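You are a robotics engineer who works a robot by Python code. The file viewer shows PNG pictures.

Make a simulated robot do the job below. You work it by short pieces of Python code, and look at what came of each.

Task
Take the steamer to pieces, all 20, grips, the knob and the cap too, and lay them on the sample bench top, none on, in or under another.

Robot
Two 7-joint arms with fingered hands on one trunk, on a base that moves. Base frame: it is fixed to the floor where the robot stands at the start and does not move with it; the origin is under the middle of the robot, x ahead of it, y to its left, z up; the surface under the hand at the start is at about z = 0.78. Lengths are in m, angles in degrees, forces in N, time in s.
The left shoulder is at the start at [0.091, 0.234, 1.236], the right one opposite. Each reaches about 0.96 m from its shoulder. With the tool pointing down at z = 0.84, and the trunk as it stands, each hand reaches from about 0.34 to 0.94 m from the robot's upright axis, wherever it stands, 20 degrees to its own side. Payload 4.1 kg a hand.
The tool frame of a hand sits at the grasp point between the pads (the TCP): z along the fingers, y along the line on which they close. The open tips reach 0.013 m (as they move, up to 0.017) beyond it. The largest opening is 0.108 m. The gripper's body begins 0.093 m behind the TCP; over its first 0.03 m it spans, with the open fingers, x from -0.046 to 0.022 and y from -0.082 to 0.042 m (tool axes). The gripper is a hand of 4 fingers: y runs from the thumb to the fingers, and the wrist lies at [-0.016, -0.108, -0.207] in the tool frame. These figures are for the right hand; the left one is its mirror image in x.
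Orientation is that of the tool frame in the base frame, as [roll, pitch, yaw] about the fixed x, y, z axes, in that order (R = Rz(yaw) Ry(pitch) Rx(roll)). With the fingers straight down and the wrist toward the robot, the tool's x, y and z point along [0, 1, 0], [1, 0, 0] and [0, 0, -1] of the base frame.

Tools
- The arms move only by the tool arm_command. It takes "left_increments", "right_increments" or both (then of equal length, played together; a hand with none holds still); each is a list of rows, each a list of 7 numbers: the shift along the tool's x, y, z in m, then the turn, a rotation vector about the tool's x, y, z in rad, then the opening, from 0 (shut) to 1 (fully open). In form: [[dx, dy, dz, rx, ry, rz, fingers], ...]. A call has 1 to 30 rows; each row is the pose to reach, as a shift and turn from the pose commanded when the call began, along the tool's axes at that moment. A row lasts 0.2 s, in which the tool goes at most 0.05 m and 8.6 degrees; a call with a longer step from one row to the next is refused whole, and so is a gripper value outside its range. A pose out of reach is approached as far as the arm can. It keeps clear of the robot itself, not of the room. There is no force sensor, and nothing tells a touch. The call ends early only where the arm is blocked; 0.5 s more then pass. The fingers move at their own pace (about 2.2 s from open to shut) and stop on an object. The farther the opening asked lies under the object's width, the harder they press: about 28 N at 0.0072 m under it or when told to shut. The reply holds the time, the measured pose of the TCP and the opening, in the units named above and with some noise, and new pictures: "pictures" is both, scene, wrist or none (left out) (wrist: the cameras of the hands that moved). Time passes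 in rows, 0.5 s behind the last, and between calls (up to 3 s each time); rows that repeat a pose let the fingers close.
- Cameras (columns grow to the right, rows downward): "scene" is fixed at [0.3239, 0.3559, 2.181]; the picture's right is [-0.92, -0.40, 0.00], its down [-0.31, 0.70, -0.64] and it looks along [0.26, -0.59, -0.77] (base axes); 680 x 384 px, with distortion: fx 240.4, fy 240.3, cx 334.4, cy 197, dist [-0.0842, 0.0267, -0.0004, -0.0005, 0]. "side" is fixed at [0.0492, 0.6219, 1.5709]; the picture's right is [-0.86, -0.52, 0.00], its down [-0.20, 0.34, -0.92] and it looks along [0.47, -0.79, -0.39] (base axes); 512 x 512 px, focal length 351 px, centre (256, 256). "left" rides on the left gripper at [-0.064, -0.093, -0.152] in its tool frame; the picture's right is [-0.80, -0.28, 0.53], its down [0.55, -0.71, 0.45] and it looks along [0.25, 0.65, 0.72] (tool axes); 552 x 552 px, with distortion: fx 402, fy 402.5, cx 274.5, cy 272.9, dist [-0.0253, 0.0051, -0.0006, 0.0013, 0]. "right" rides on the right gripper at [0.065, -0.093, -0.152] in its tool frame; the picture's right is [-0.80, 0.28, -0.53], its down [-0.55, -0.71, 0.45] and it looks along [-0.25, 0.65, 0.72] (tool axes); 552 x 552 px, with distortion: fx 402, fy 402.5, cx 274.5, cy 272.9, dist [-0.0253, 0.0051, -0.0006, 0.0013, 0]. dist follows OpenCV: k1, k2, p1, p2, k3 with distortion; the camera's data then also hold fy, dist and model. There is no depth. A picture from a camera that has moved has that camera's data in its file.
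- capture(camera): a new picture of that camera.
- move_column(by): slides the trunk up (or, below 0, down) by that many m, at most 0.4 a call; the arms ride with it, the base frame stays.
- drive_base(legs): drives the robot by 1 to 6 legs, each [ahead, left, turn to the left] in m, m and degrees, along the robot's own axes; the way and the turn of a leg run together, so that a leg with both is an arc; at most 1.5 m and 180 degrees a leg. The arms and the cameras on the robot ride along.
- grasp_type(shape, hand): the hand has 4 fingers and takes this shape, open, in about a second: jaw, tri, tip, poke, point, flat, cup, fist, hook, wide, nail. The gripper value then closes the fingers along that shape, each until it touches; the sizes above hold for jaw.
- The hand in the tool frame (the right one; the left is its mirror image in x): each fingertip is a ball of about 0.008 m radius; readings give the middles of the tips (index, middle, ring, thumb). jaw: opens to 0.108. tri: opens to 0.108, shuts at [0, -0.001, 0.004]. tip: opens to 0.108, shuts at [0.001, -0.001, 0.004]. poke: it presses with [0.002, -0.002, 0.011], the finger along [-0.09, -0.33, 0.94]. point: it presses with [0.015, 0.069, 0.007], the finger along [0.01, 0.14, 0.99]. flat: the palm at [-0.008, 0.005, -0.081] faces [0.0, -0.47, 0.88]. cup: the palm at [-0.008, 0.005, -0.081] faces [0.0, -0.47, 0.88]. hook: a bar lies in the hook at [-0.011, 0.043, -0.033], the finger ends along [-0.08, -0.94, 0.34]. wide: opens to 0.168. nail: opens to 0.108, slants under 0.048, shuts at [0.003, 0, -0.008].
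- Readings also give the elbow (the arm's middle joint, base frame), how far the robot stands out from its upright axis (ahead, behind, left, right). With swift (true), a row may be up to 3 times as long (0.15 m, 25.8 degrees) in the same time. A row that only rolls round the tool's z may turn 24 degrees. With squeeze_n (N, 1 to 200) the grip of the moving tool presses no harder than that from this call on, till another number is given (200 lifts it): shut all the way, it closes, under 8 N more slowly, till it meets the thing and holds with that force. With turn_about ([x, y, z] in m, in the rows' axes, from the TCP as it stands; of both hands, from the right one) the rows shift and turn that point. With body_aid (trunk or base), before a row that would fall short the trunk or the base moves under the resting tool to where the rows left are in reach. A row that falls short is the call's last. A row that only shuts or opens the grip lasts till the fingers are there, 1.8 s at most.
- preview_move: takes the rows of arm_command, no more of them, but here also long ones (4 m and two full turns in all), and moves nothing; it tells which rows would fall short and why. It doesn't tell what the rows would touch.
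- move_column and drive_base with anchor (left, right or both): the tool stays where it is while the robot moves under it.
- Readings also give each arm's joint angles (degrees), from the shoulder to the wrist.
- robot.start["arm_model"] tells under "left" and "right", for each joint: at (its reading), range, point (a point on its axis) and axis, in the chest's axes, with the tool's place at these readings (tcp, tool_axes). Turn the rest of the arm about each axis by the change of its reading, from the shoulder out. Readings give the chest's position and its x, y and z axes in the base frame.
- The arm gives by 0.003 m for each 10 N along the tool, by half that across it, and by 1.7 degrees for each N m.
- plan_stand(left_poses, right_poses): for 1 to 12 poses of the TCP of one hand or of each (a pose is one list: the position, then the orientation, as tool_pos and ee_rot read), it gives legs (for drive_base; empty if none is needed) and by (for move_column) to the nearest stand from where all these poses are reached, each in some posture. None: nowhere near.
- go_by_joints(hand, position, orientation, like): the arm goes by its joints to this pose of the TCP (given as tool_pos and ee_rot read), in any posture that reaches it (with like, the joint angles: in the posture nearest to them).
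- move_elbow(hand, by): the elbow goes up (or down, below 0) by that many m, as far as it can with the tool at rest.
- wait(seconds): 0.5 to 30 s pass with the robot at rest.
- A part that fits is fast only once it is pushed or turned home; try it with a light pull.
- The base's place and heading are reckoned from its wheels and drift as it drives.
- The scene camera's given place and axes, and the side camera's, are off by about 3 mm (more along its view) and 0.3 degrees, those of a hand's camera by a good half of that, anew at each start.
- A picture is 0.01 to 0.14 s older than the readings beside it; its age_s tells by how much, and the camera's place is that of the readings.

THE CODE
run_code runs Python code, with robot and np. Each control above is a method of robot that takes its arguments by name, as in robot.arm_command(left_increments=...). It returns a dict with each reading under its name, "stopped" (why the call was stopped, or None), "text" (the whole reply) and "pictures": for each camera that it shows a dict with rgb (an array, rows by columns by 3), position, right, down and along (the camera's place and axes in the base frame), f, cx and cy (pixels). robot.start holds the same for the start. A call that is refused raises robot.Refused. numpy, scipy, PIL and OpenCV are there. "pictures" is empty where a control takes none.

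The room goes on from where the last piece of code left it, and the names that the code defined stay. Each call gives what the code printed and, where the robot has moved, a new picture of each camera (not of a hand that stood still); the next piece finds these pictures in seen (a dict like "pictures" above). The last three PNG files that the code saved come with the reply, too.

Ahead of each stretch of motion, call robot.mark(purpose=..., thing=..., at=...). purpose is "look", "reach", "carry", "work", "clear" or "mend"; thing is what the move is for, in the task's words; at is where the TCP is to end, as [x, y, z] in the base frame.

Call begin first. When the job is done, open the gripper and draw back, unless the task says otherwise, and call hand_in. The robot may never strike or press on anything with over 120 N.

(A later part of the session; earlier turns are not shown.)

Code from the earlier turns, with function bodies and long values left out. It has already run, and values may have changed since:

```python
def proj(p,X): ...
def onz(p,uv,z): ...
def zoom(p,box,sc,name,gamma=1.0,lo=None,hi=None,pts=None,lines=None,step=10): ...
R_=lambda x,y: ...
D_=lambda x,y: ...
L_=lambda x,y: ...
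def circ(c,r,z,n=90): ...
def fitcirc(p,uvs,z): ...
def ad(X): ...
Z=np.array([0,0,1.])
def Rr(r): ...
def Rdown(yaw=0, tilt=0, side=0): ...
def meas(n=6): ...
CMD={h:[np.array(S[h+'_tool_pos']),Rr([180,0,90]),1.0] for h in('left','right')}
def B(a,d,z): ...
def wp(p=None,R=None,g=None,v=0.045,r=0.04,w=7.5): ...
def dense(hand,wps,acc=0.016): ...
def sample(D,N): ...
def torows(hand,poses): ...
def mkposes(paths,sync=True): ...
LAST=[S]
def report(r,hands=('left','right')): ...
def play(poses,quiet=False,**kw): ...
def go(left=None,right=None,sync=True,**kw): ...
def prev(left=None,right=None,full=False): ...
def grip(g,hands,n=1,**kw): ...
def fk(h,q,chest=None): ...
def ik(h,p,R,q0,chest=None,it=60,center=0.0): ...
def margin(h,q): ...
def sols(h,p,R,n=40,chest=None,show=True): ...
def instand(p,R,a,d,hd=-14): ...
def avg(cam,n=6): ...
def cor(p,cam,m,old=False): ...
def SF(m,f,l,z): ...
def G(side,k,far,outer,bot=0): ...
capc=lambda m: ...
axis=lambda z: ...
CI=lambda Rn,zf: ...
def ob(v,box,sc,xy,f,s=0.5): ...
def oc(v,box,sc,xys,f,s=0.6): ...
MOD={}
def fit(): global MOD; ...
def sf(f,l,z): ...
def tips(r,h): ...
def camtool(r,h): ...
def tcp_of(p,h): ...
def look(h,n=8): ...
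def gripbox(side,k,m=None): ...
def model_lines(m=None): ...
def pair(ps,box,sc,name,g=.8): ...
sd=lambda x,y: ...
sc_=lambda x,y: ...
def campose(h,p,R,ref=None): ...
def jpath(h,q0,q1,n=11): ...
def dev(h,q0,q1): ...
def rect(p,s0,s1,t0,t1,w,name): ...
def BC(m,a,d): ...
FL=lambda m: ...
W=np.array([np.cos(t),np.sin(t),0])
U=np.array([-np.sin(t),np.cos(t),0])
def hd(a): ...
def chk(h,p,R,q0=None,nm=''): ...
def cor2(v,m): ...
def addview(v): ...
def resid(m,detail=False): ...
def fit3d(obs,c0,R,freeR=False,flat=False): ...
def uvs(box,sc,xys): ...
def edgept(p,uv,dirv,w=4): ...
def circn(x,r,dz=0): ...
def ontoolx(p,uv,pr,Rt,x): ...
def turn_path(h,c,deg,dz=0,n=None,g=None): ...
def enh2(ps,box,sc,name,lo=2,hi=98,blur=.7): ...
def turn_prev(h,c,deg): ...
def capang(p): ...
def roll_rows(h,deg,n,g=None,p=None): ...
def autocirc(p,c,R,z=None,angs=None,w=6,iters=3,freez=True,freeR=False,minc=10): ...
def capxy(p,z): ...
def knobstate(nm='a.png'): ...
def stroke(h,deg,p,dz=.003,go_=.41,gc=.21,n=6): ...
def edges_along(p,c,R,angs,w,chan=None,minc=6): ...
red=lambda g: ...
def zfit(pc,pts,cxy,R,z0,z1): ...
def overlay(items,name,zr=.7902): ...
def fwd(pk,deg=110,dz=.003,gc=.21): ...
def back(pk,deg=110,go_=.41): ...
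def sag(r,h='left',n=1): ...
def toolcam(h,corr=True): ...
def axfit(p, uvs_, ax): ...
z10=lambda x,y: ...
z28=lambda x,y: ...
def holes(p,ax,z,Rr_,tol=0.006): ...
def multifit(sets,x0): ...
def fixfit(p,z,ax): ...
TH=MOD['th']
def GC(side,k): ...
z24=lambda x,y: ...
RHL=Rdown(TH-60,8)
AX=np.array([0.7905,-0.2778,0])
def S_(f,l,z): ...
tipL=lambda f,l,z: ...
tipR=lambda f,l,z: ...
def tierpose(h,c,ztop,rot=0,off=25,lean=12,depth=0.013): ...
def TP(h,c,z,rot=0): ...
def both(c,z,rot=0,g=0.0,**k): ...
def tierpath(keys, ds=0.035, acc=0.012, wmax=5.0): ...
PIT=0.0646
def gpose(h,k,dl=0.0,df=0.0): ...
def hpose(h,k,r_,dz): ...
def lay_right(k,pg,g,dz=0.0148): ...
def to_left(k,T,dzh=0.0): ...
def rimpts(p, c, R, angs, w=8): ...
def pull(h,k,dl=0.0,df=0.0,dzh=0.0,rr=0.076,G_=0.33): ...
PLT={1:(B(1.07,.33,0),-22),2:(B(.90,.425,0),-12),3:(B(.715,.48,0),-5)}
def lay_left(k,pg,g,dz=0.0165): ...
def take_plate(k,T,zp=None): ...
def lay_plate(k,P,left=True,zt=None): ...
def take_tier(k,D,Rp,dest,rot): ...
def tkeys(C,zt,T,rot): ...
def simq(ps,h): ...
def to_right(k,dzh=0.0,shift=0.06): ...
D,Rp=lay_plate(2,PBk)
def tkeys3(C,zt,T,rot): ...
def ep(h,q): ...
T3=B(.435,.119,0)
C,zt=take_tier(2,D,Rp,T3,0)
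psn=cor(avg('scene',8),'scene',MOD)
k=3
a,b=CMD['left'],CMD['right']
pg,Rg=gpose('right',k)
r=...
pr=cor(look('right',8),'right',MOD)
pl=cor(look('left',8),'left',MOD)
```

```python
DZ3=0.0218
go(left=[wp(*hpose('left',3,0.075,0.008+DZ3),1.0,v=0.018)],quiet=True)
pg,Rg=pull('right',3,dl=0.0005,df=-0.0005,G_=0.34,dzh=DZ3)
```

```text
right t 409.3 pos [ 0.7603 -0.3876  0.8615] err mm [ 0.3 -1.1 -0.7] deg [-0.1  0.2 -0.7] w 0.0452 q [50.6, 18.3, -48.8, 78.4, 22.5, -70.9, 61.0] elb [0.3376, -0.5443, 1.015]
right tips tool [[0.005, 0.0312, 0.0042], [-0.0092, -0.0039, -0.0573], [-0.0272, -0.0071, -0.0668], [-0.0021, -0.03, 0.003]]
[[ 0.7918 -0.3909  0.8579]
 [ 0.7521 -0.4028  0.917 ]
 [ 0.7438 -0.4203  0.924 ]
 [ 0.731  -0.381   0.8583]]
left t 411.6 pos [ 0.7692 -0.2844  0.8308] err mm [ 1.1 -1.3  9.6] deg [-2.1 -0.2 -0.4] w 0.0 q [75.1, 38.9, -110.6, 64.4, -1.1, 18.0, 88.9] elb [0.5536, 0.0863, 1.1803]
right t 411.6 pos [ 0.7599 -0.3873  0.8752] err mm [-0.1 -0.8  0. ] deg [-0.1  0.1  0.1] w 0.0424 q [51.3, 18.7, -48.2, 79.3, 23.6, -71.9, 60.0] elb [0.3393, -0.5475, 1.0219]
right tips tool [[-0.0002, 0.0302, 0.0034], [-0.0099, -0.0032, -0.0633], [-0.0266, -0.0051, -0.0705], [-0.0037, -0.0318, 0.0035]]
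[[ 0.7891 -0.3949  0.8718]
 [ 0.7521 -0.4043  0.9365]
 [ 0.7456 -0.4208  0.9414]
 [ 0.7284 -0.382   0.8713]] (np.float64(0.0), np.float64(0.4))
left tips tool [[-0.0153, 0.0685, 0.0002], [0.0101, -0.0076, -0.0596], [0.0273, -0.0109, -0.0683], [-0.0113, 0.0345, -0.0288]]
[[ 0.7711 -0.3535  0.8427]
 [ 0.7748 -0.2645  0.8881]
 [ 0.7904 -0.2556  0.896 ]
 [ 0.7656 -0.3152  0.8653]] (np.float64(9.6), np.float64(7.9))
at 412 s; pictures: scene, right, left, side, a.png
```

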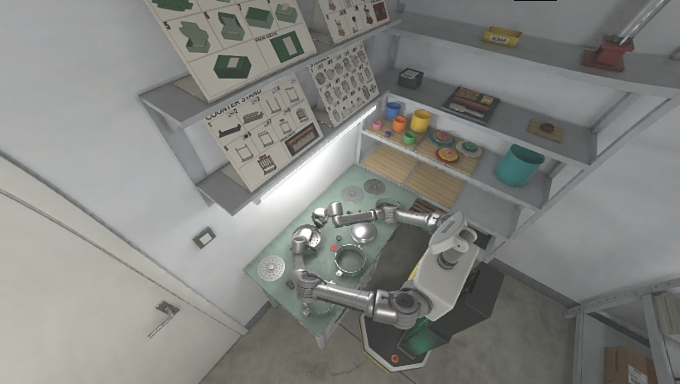

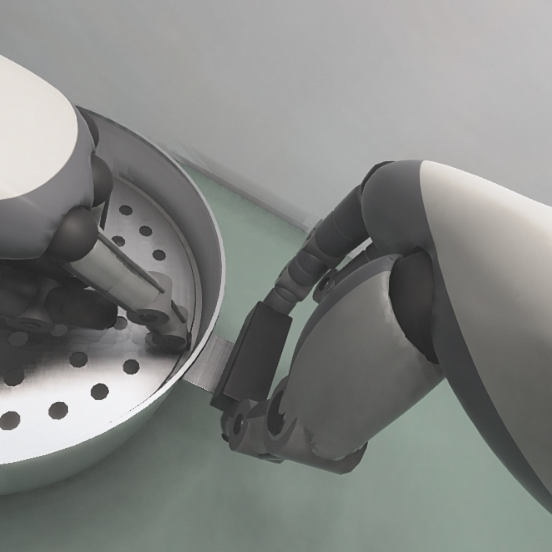

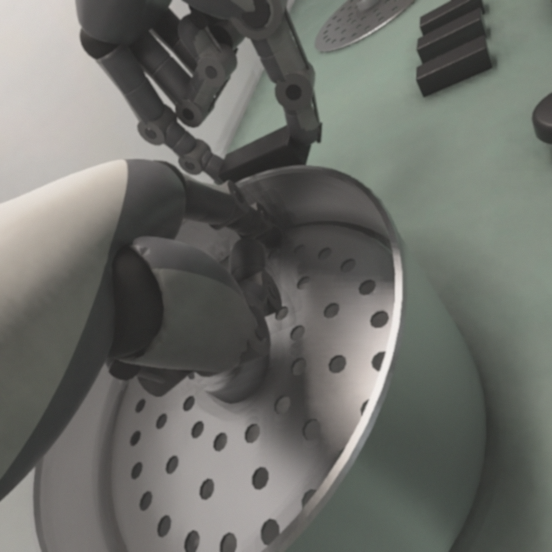

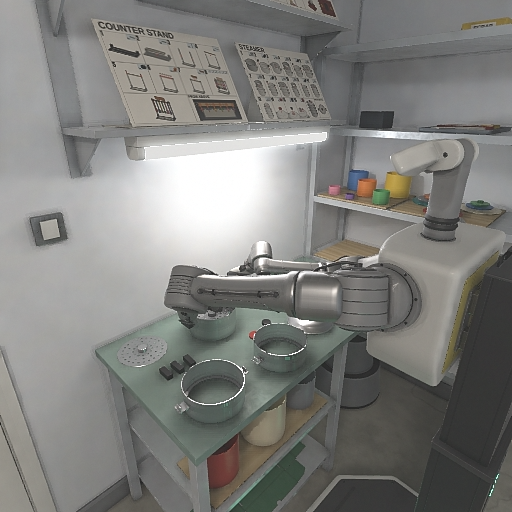

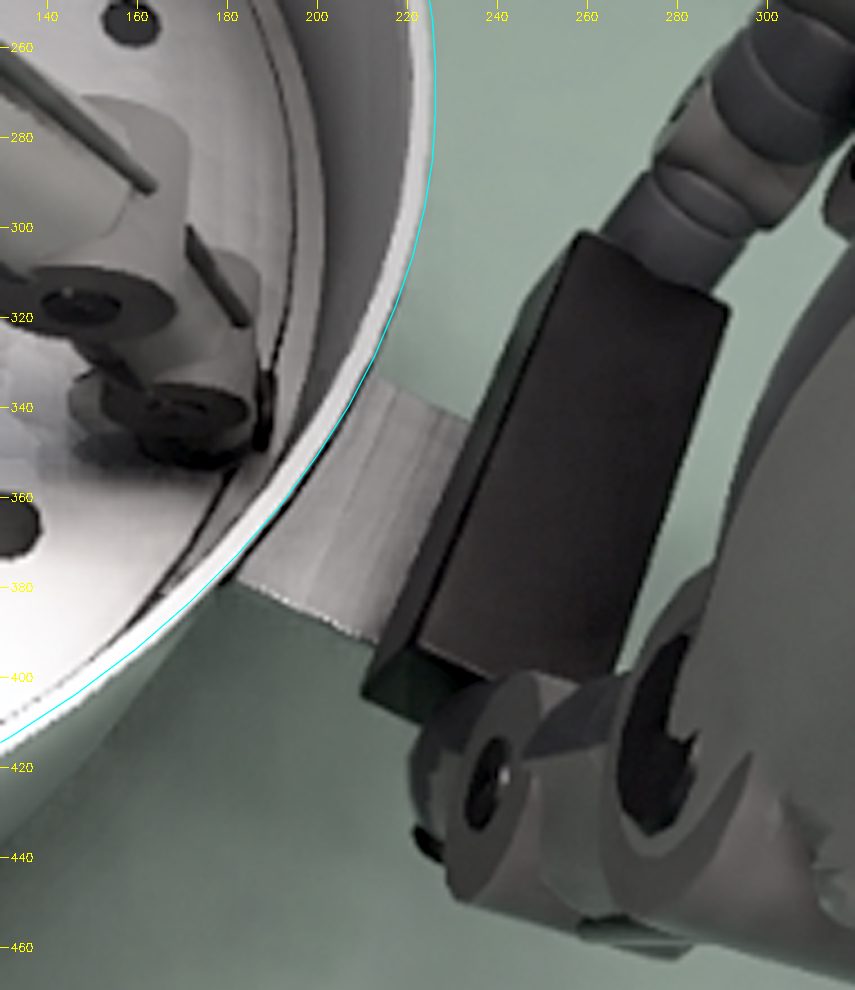

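```python
_hp=hpose
def hpose(h,k,r_,dz): return _hp(h,k,r_,dz+(DZ3 if k==3 and dz<0.06 else (-0.02 if k==3 and dz>0.115 else 0)))
T=lay_right(3,pg,0.35,dz=0.0162)
if LAST[0]['right_width']>0.040: to_left(3,T)
```

```text
left t 415.1 pos [ 0.821  -0.1676  0.9179] err mm [ 0.6 -0.4  0.7] deg [ 0.   0.1 -0. ] w 0.1035 q [102.5, 45.8, -141.6, 90.0, 29.4, -14.4, 128.5] elb [0.5476, 0.083, 1.3499]
right t 415.1 pos [ 0.6526 -0.474   0.7966] err mm [ 1.  -1.7  0.7] deg [-0.   0.2  0. ] w 0.0449 q [33.5, 31.2, -46.8, 96.8, 19.1, -68.0, 59.7] elb [0.2259, -0.6235, 0.9636]
right tips tool [[-0.0003, 0.0296, 0.0046], [-0.0099, -0.0032, -0.0633], [-0.0266, -0.0051, -0.0705], [-0.003, -0.0328, 0.0029]]
[[ 0.6812 -0.4815  0.7919]
 [ 0.6448 -0.4911  0.8579]
 [ 0.6384 -0.5075  0.8628]
 [ 0.6203 -0.4678  0.7934]] (np.float64(0.7), np.float64(-0.4))
left t 424.9 pos [ 0.8221 -0.1671  0.8839] err mm [ 1.7  0.1 -0.3] deg [ 0.1  0.1 -0.1] w 0.0785 q [92.2, 48.9, -127.1, 89.9, 37.3, -23.0, 111.0] elb [0.5492, 0.118, 1.2967]
right t 424.9 pos [ 0.7729 -0.2624  0.8385] err mm [-1.2 -1.1 -1.7] deg [-0.1  0.1 -0.1] w 0.0 q [59.5, 15.6, -58.3, 68.1, 60.9, -44.7, -4.4] elb [0.3735, -0.5187, 1.0552]
left tcp [ 0.8217 -0.168   0.8853] err mm [ 1.3 -0.9  1.1] deg [ 0.06  0.02 -0.06]
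at 425 s; pictures: scene, right, left, side, a.png
```

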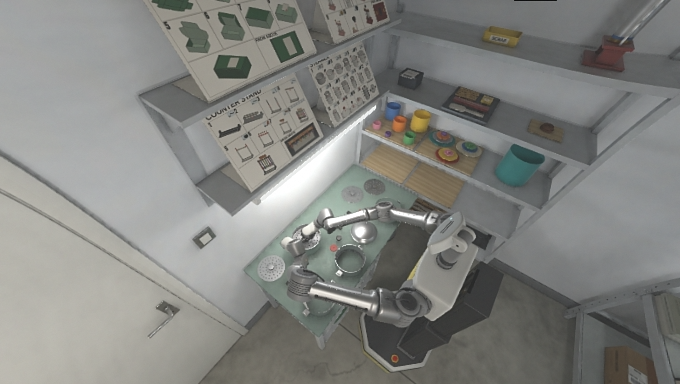

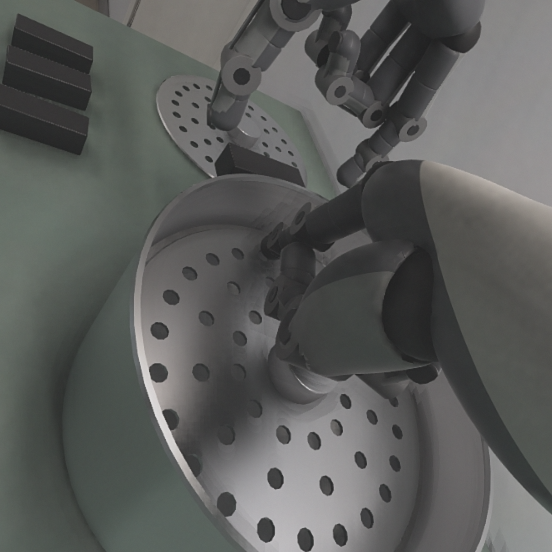

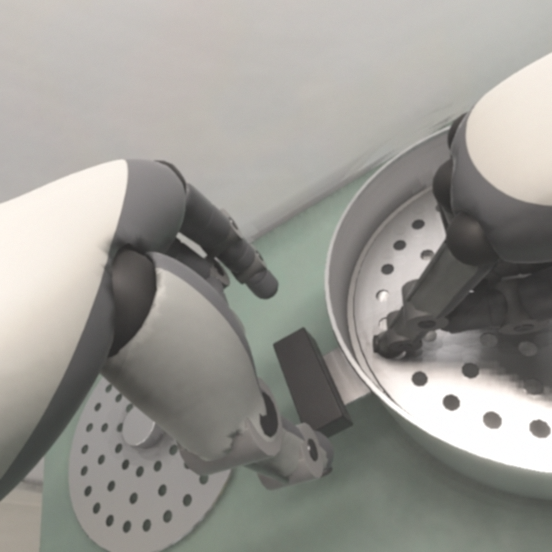

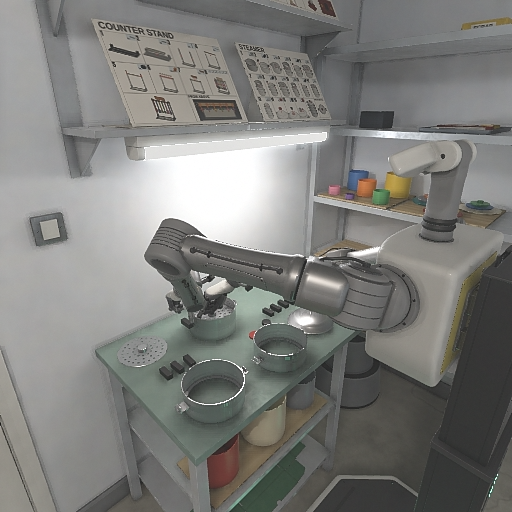

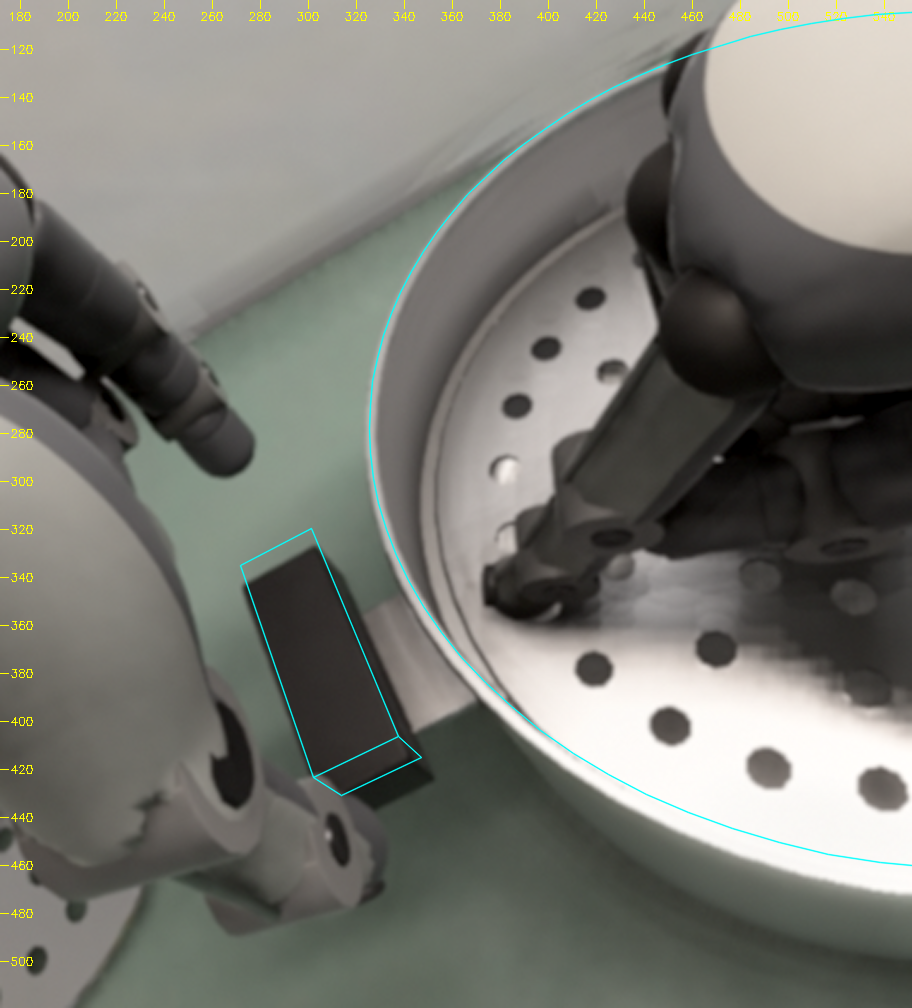

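```python
r=LAST[0];print(tips(r,'right'),sag(r,'right'),r['right_shape'],r['right_width'])
pl=cor(avg('left',8),'left',MOD);pr=cor(avg('right',8),'right',MOD)
zoom(pl,(340,180,552,400),4.3,'a.png',step=20,gamma=.7);zoom(pr,(220,140,420,360),4.3,'b.png',step=20,gamma=.6)
print([np.round(onz(pl,z,1.059-3*PIT)-sf(f,l,1.059-3*PIT),4) for z,f,l in(((172+316/2.4,100+548/2.4),.0252,.1043),((172+245/2.4,100+585/2.4),.0252,.1227),((172+405/2.4,100+755/2.4),-.0252,.1043))])
```

```text
right tips tool [[0.0141, 0.0628, 0.0031], [-0.0111, -0.0067, -0.0609], [-0.0275, -0.0099, -0.0684], [0.0104, 0.0344, -0.0274]]
[[ 0.8076 -0.2084  0.8441]
 [ 0.77   -0.2808  0.8979]
 [ 0.7785 -0.2955  0.9049]
 [ 0.7872 -0.2337  0.8704]] (np.float64(-1.7), np.float64(-1.3)) point 0.0
[array([-0.0052,  0.0021,  0.    ]), array([-0.0052,  0.0016,  0.    ]), array([-0.0039,  0.0011,  0.    ])]
at 425 s; pictures: a.png, b.png
```

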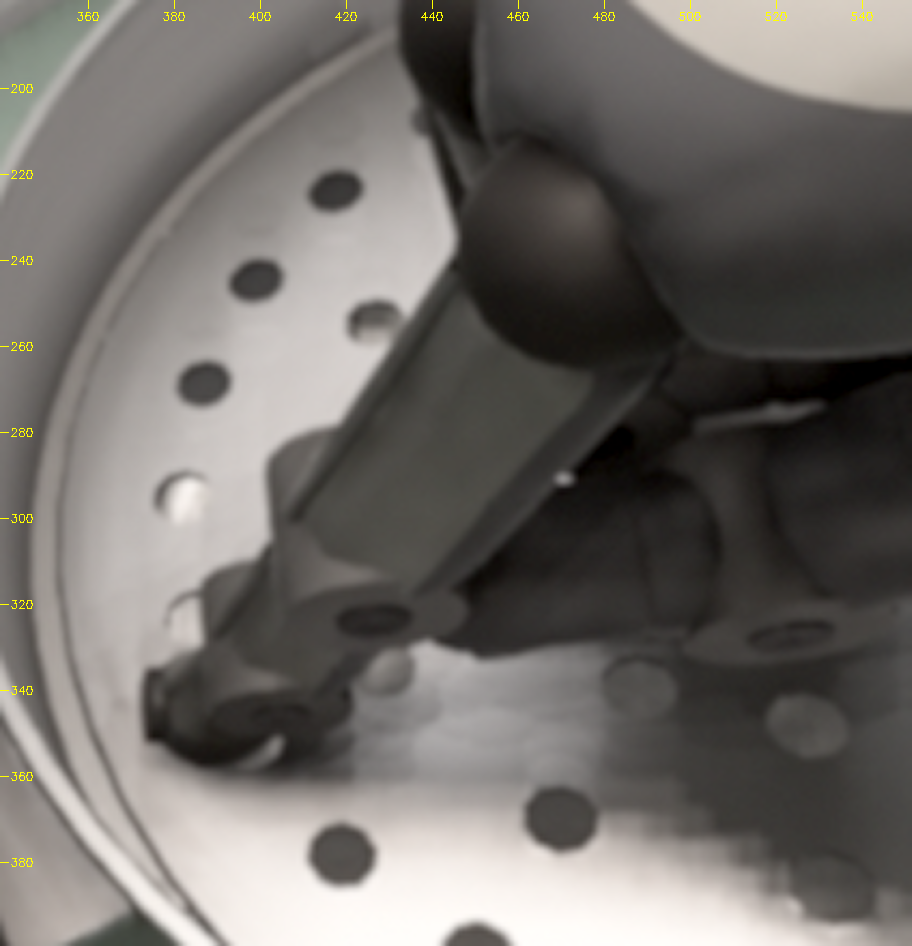

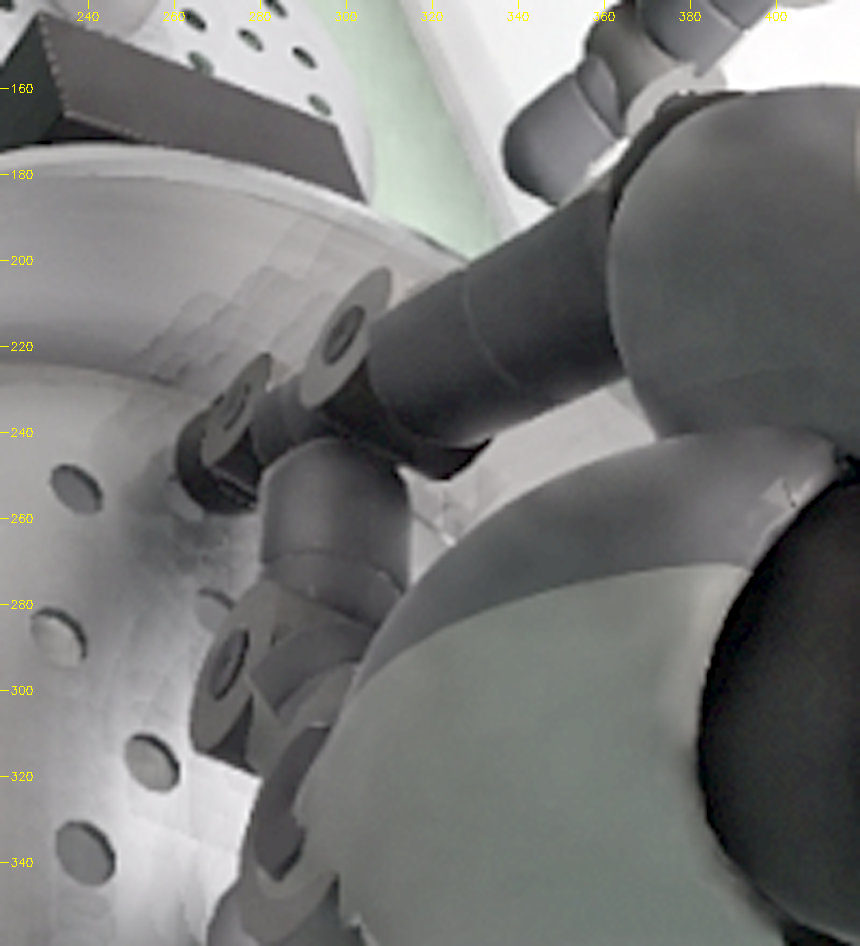

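```python
obs=[(q,holes(q,AX,0.8372,0.0686)) for q in(pl,pr)];print([len(o[1]) for o in obs])
print(fit3d(obs,AX+Z*0.8372,0.0686));print(fixfit(pl,0.8372,AX),fixfit(pr,0.8372,AX))
print(r['text'])
```

```text
[7, 8]
(array([ 0.7901, -0.2756,  0.8372,  0.0175, -0.0132,  0.0686]), np.float64(3.98))
(array([ 0.7888, -0.278 ,  1.0022]), 0.07, 8) (array([ 0.7906, -0.2747,  1.0005]), 0.05, 13)
t: 424.9
left_tool_pos: [0.8221, -0.1671, 0.8839]
left_ee_rot: [-179.9, 7.9, 74.6]
left_width: 0.0785
left_shape: tip
left_fingertips: [[0.0012, 0.0439, 0.0048], [0.0089, -0.0049, -0.0511], [0.0271, -0.0076, -0.0596], [0.0049, -0.0449, 0.0024]]
left_joint angles: [92.2, 48.9, -127.1, 89.9, 37.3, -23.0, 111.0]
left_elbow: [0.5492, 0.118, 1.2967]
right_tool_pos: [0.7729, -0.2624, 0.8385]
right_ee_rot: [172.1, 0.0, 134.6]
right_width: 0.0
right_shape: point
right_fingertips: [[0.0141, 0.0628, 0.0031], [-0.0111, -0.0067, -0.0609], [-0.0275, -0.0099, -0.0684], [0.0104, 0.0344, -0.0274]]
right_joint angles: [59.5, 15.6, -58.3, 68.1, 60.9, -44.7, -4.4]
right_elbow: [0.3735, -0.5187, 1.0552]
left joints allow a turn about the tool's z of: [90.0, -110.0]
right joints allow a turn about the tool's z of: [90.0, -30.0]
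trunk travel left (down, up): [-0.735, 0.205]
robot x, y, heading: [0.0292, -0.1649, -15.3]
stands out: [0.827, 0.289, 0.49, 0.332]
chest position: [0.0341, -0.1633, 1.2263]
chest axes: [[0.9656, -0.2599, -0.0052], [0.2599, 0.9656, -0.001], [0.0053, -0.0004, 1.0]]
at 425 s; pictures: none, as the robot has not moved
```

```python
pg,Rg=pull('left',3,dl=0.0003,df=-0.0056,G_=0.34,rr=0.0755,dzh=0.001)
```

```text
left t 428.0 pos [ 0.8154 -0.1659  0.8633] err mm [ 0.3 -0.5  1.1] deg [ 0.1 -0.  -0.2] w 0.0415 q [88.7, 48.6, -124.9, 88.9, 34.3, -23.9, 111.7] elb [0.5527, 0.1211, 1.2738]
left tips tool [[0.0, 0.0303, 0.0036], [0.0087, -0.0038, -0.0573], [0.0275, -0.0076, -0.0659], [0.003, -0.0307, 0.0029]]
[[ 0.8445 -0.1745  0.8597]
 [ 0.8161 -0.149   0.9189]
 [ 0.8178 -0.1289  0.9248]
 [ 0.7865 -0.1552  0.86  ]]
right t 430.2 pos [ 0.7745 -0.2608  0.83  ] err mm [0.3 0.1 7.8] deg [ 1.5 -1.1 -0. ] w 0.0002 q [58.5, 14.9, -57.8, 66.2, 62.1, -41.9, -7.1] elb [0.3724, -0.5166, 1.0474]
left t 430.2 pos [ 0.8161 -0.1653  0.8757] err mm [1.  0.1 0.5] deg [ 0.1 -0.  -0.1] w 0.0421 q [90.3, 49.2, -125.5, 90.0, 35.9, -23.9, 110.9] elb [0.5503, 0.119, 1.2873]
left tips tool [[-0.0006, 0.0275, 0.0055], [0.009, -0.0037, -0.0626], [0.0268, -0.0045, -0.0709], [0.0033, -0.0335, 0.0026]]
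[[ 0.8423 -0.1739  0.8703]
 [ 0.8172 -0.1474  0.9365]
 [ 0.8214 -0.1291  0.9422]
 [ 0.7846 -0.1536  0.8727]] (np.float64(0.5), np.float64(0.2))
right tips tool [[0.0149, 0.069, -0.0012], [-0.0111, -0.0067, -0.0609], [-0.0275, -0.0099, -0.0684], [0.0108, 0.0335, -0.0298]]
[[ 0.8122 -0.2026  0.8431]
 [ 0.7704 -0.2809  0.8888]
 [ 0.7788 -0.2957  0.8955]
 [ 0.7868 -0.2336  0.8652]] (np.float64(7.8), np.float64(8.3))
at 430 s; pictures: scene, right, left, side, a.png
```

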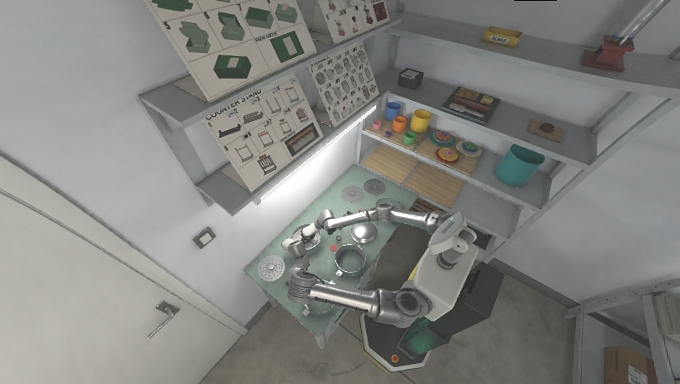

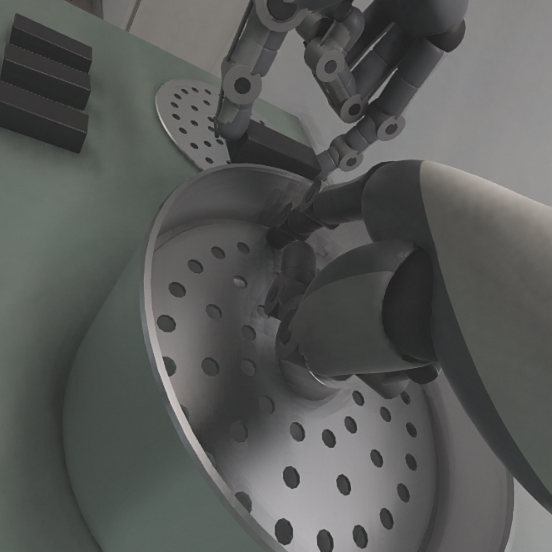

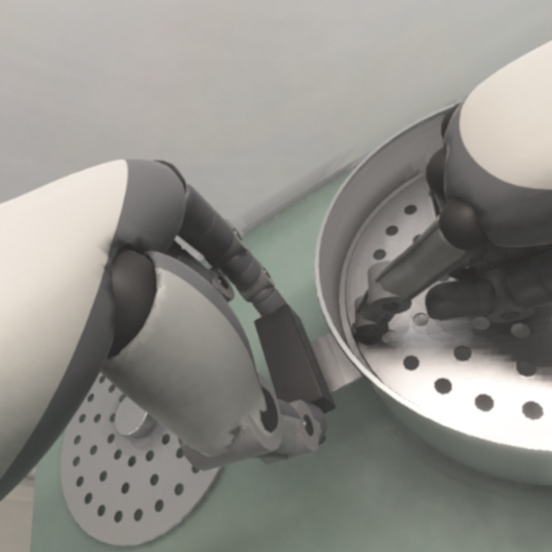

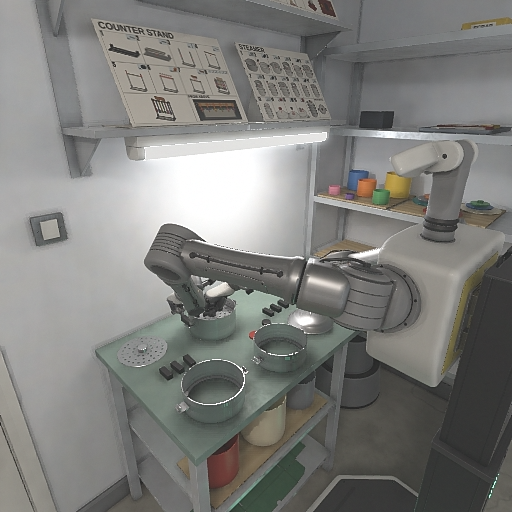

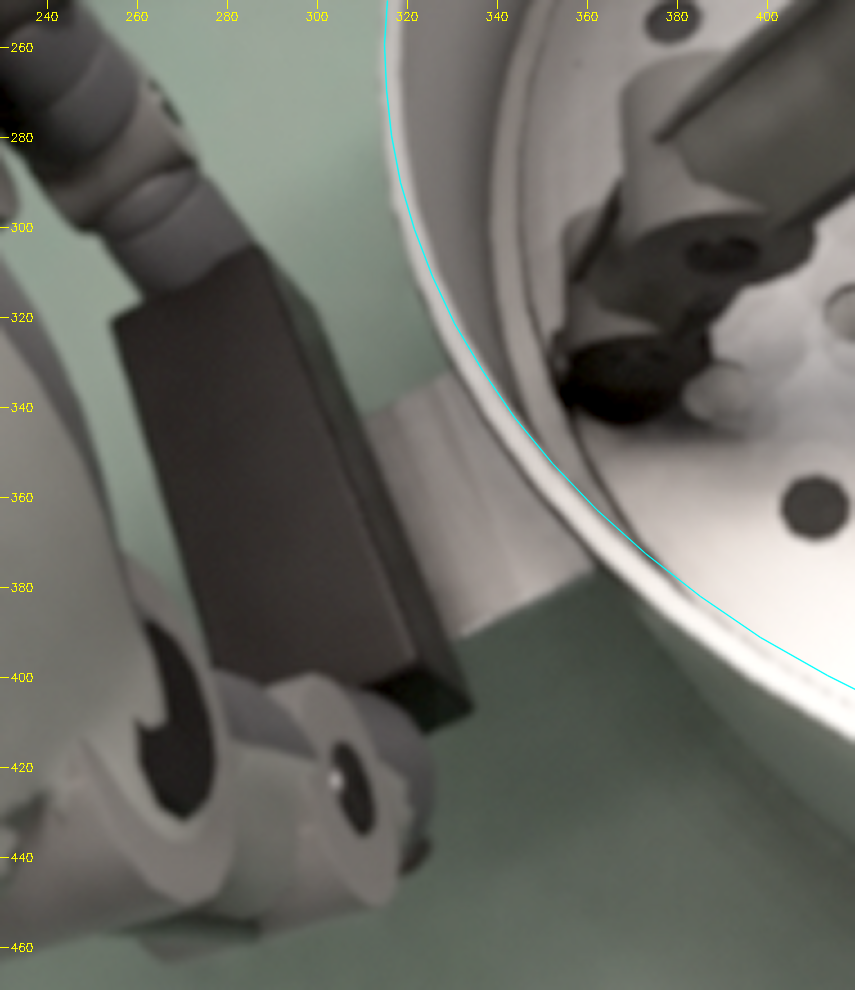

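```python
T=lay_left(3,pg,0.35,dz=0.0168)
if LAST[0]['left_width']>0.040: PBk=take_plate(3,T,zp=0.8389)
```

```text
left t 433.5 pos [0.7633 0.0579 0.797 ] err mm [1.5 1.  0.5] deg [ 0.1 -0.  -0.1] w 0.0439 q [65.6, 72.7, -112.0, 92.9, 9.8, -14.8, 110.0] elb [0.4664, 0.2927, 1.2201]
right t 433.5 pos [ 0.7906 -0.2785  0.9125] err mm [ 0.1 -0.7  1.3] deg [0.1 0.2 0. ] w 0.1037 q [63.5, 9.9, -55.3, 69.3, 29.8, -71.1, 50.4] elb [0.3919, -0.4801, 1.0707]
left tips tool [[0.0003, 0.0277, 0.0043], [0.009, -0.0037, -0.0626], [0.0268, -0.0045, -0.0709], [0.0033, -0.0335, 0.0026]]
[[0.7899 0.0503 0.7927]
 [0.7644 0.0758 0.8578]
 [0.7686 0.0941 0.8635]
 [0.7318 0.0696 0.794 ]] (np.float64(0.5), np.float64(0.8))
plate (array([ 0.7896, -0.276 ,  0.999 ]), 0.06, 40)
err [ 0.0011 -0.0004 -0.0003]
left t 437.6 pos [0.7637 0.0586 0.9068] err mm [1.9 1.7 0.3] deg [-0.4 -0.   0. ] w 0.1011 q [92.1, 77.5, -135.0, 99.0, 20.1, -1.1, 95.8] elb [0.4583, 0.2832, 1.3317]
right t 437.6 pos [ 0.7888 -0.277   0.8514] err mm [-0.2 -1.9  1. ] deg [0.1 0.1 0.1] w 0.0437 q [60.4, 8.0, -58.8, 63.9, 27.2, -64.3, 51.4] elb [0.381, -0.4693, 1.0525]
(np.float64(1.0), np.float64(0.1))
right t 439.1 pos [ 0.7889 -0.2775  0.8511] err mm [-0.1 -2.4  0.7] deg [0.1 0.1 0.1] w 0.0273 q [60.3, 8.0, -58.7, 64.0, 27.1, -64.3, 51.4] elb [0.3854, -0.4681, 1.0502]
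right tips tool [[0.009, 0.0195, 0.0043], [-0.008, 0.0196, 0.0039], [-0.0272, -0.0069, -0.067], [-0.0011, -0.0213, 0.0034]]
[[ 0.8084 -0.2685  0.8468]
 [ 0.8085 -0.2855  0.8472]
 [ 0.7822 -0.3048  0.9181]
 [ 0.7676 -0.2786  0.8477]] (np.float64(0.7), np.float64(0.2))
right t 440.2 pos [ 0.7895 -0.2759  0.8677] err mm [ 0.5 -0.8 -0.7] deg [0.1 0.1 0.1] w 0.0265 q [61.2, 8.6, -57.8, 65.8, 27.8, -66.5, 51.2] elb [0.3877, -0.4726, 1.0574]
right tips tool [[0.009, 0.0195, 0.0043], [-0.0087, 0.0191, 0.0037], [-0.0266, -0.0038, -0.0709], [-0.0011, -0.0213, 0.0034]]
[[ 0.809  -0.2669  0.8634]
 [ 0.8086 -0.2846  0.864 ]
 [ 0.7859 -0.3026  0.9386]
 [ 0.7682 -0.277   0.8643]] (np.float64(-0.7), np.float64(-1.2))
lifted? (array([ 0.7911, -0.2755,  0.9995]), 0.14, 20)
at 440 s; pictures: scene, right, left, side, a.png
```

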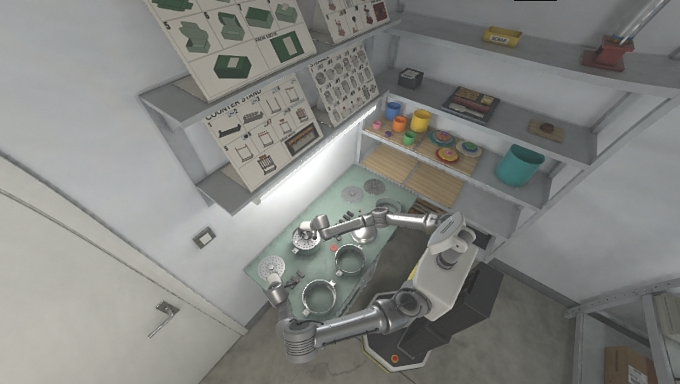

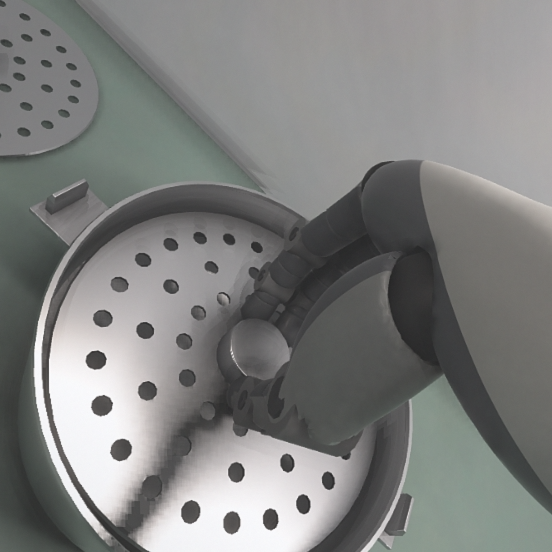

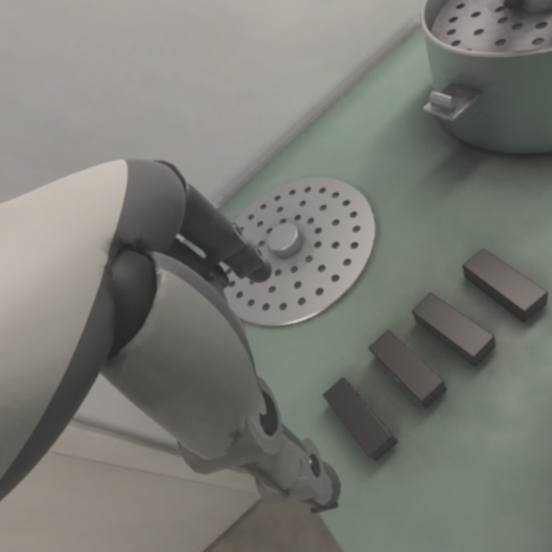

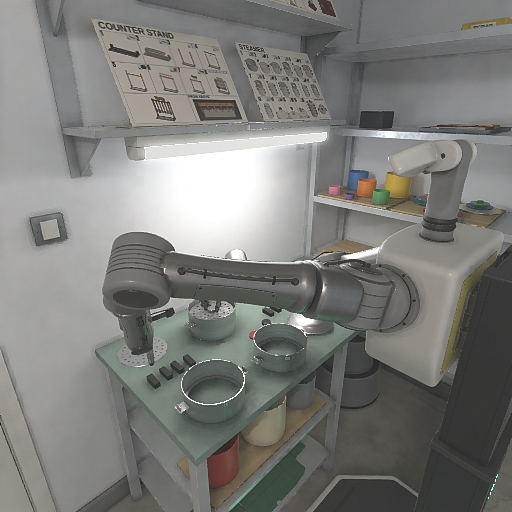

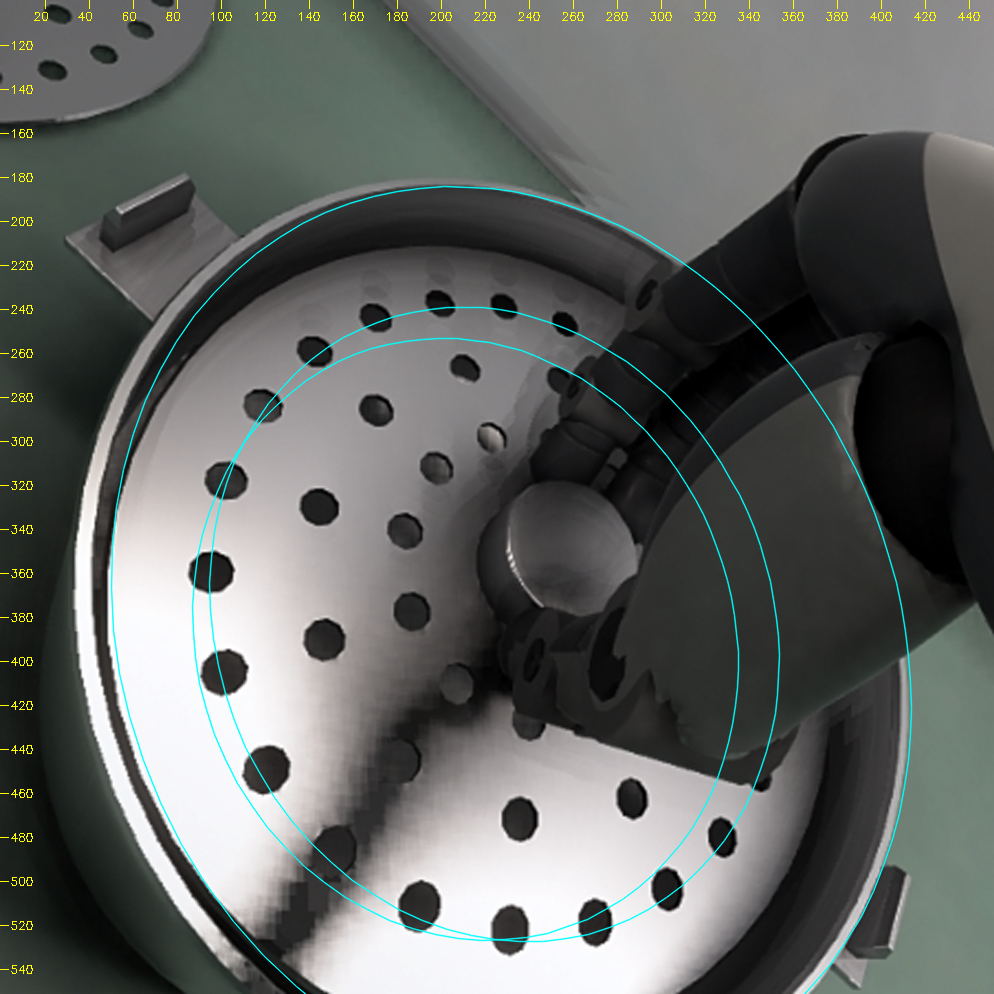

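```python
PLT[3]=(B(.69,.477,0),-5)
D,Rp=lay_plate(3,PBk,left=False)
psn=cor(avg('scene',10),'scene',MOD);zoom(psn,(235,155,430,345),5,'a.png',step=20)
```

```text
right t 444.5 pos [ 0.7707 -0.5988  0.7971] err mm [-0.9 -2.8  1.6] deg [-0.1  0.1 -0. ] w 0.0252 q [51.2, 29.3, -48.6, 59.6, 40.1, -49.8, 28.1] elb [0.3162, -0.6126, 1.0388]
right tips tool [[0.0097, 0.0199, 0.0043], [-0.0086, 0.0188, 0.0029], [-0.0266, -0.0038, -0.0709], [-0.0011, -0.0213, 0.0034]]
[[ 0.7914 -0.5909  0.7927]
 [ 0.7887 -0.609   0.7942]
 [ 0.7647 -0.6249  0.8681]
 [ 0.7494 -0.598   0.7937]] (np.float64(1.6), np.float64(0.9))
at 444 s; pictures: scene, right, side, a.png
```

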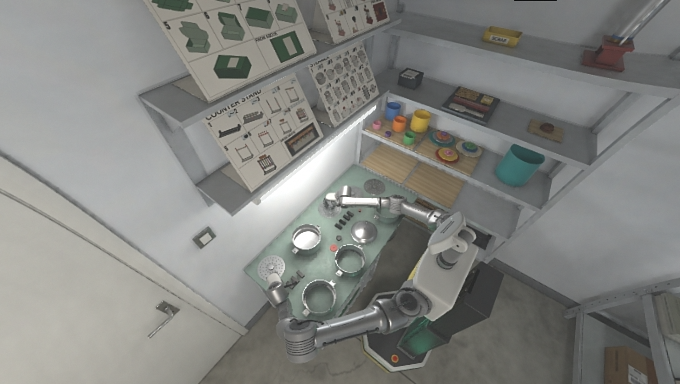

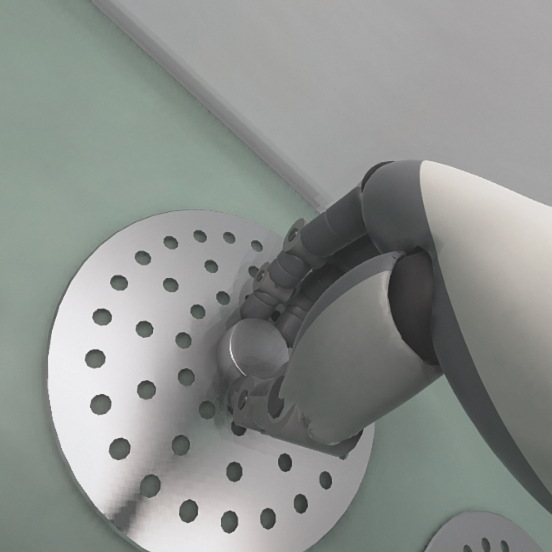

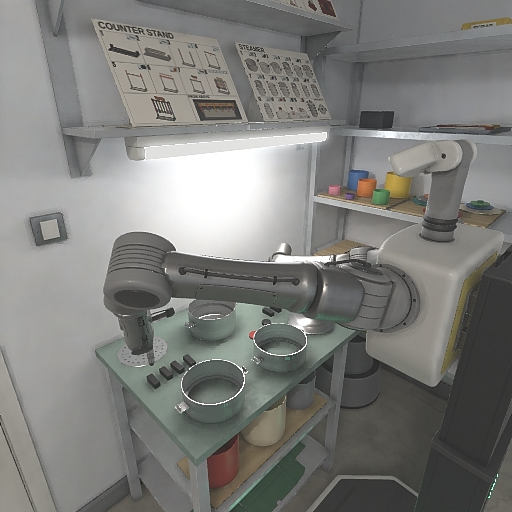

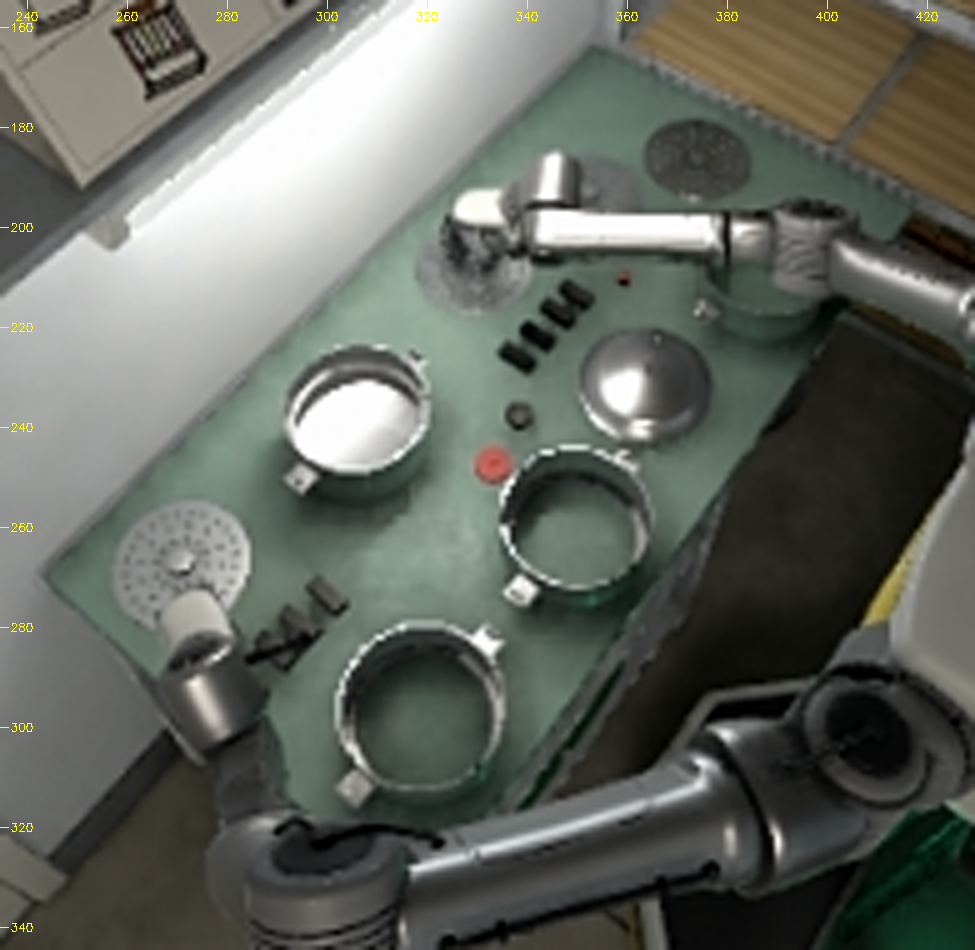

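```python
EL=B(.10,.20,1.00);ER=B(.82,.20,1.00)
wl=[wp(EL,Rdown(TH-15,15,-4),1.0)];wr=[wp(D+Z*0.06,Rp,0.6,v=0.025,r=0.04),wp(ER,Rdown(TH+15,12,0),1.0)]
pv=robot.preview_move(**{h+'_increments':torows(h,v) for h,v in mkposes(dict(left=wl,right=wr)).items()});print(pv['text'][:60])
if pv['text'].startswith('every row'):
    robot.mark(purpose='clear',thing="pot's plate",at=[*map(float,ER)])
    play({'right':[(D+Z*0.0005,Rp,0.42)]},quiet=True)
    r=go(left=wl,right=wr)
    psn=cor(avg('scene',10),'scene',MOD);zoom(psn,(235,155,430,345),5,'a.png',step=20)
    ps=cor(avg('side',10),'side',MOD);zoom(ps,(85,240,375,470),3.4,'b.png',step=20)
```

```text
every row is in reach
left fingertips at the last pose, as n
left t 449.3 pos [0.6514 0.0439 1.0015] err mm [ 1.3 -0.4  1.5] deg [0.3 0.3 0.1] w 0.1034 q [80.3, 101.0, -115.4, 127.8, -4.4, -18.0, 103.7] elb [0.339, 0.3773, 1.3318]
right t 449.3 pos [ 0.4697 -0.6547  0.9996] err mm [-1.2 -1.7 -0.4] deg [0.  0.1 0.2] w 0.1011 q [8.8, 77.5, -17.9, 134.5, 42.4, -53.4, 45.2] elb [-0.0021, -0.7845, 1.141]
at 452 s; pictures: scene, right, left, side, a.png, b.png
```

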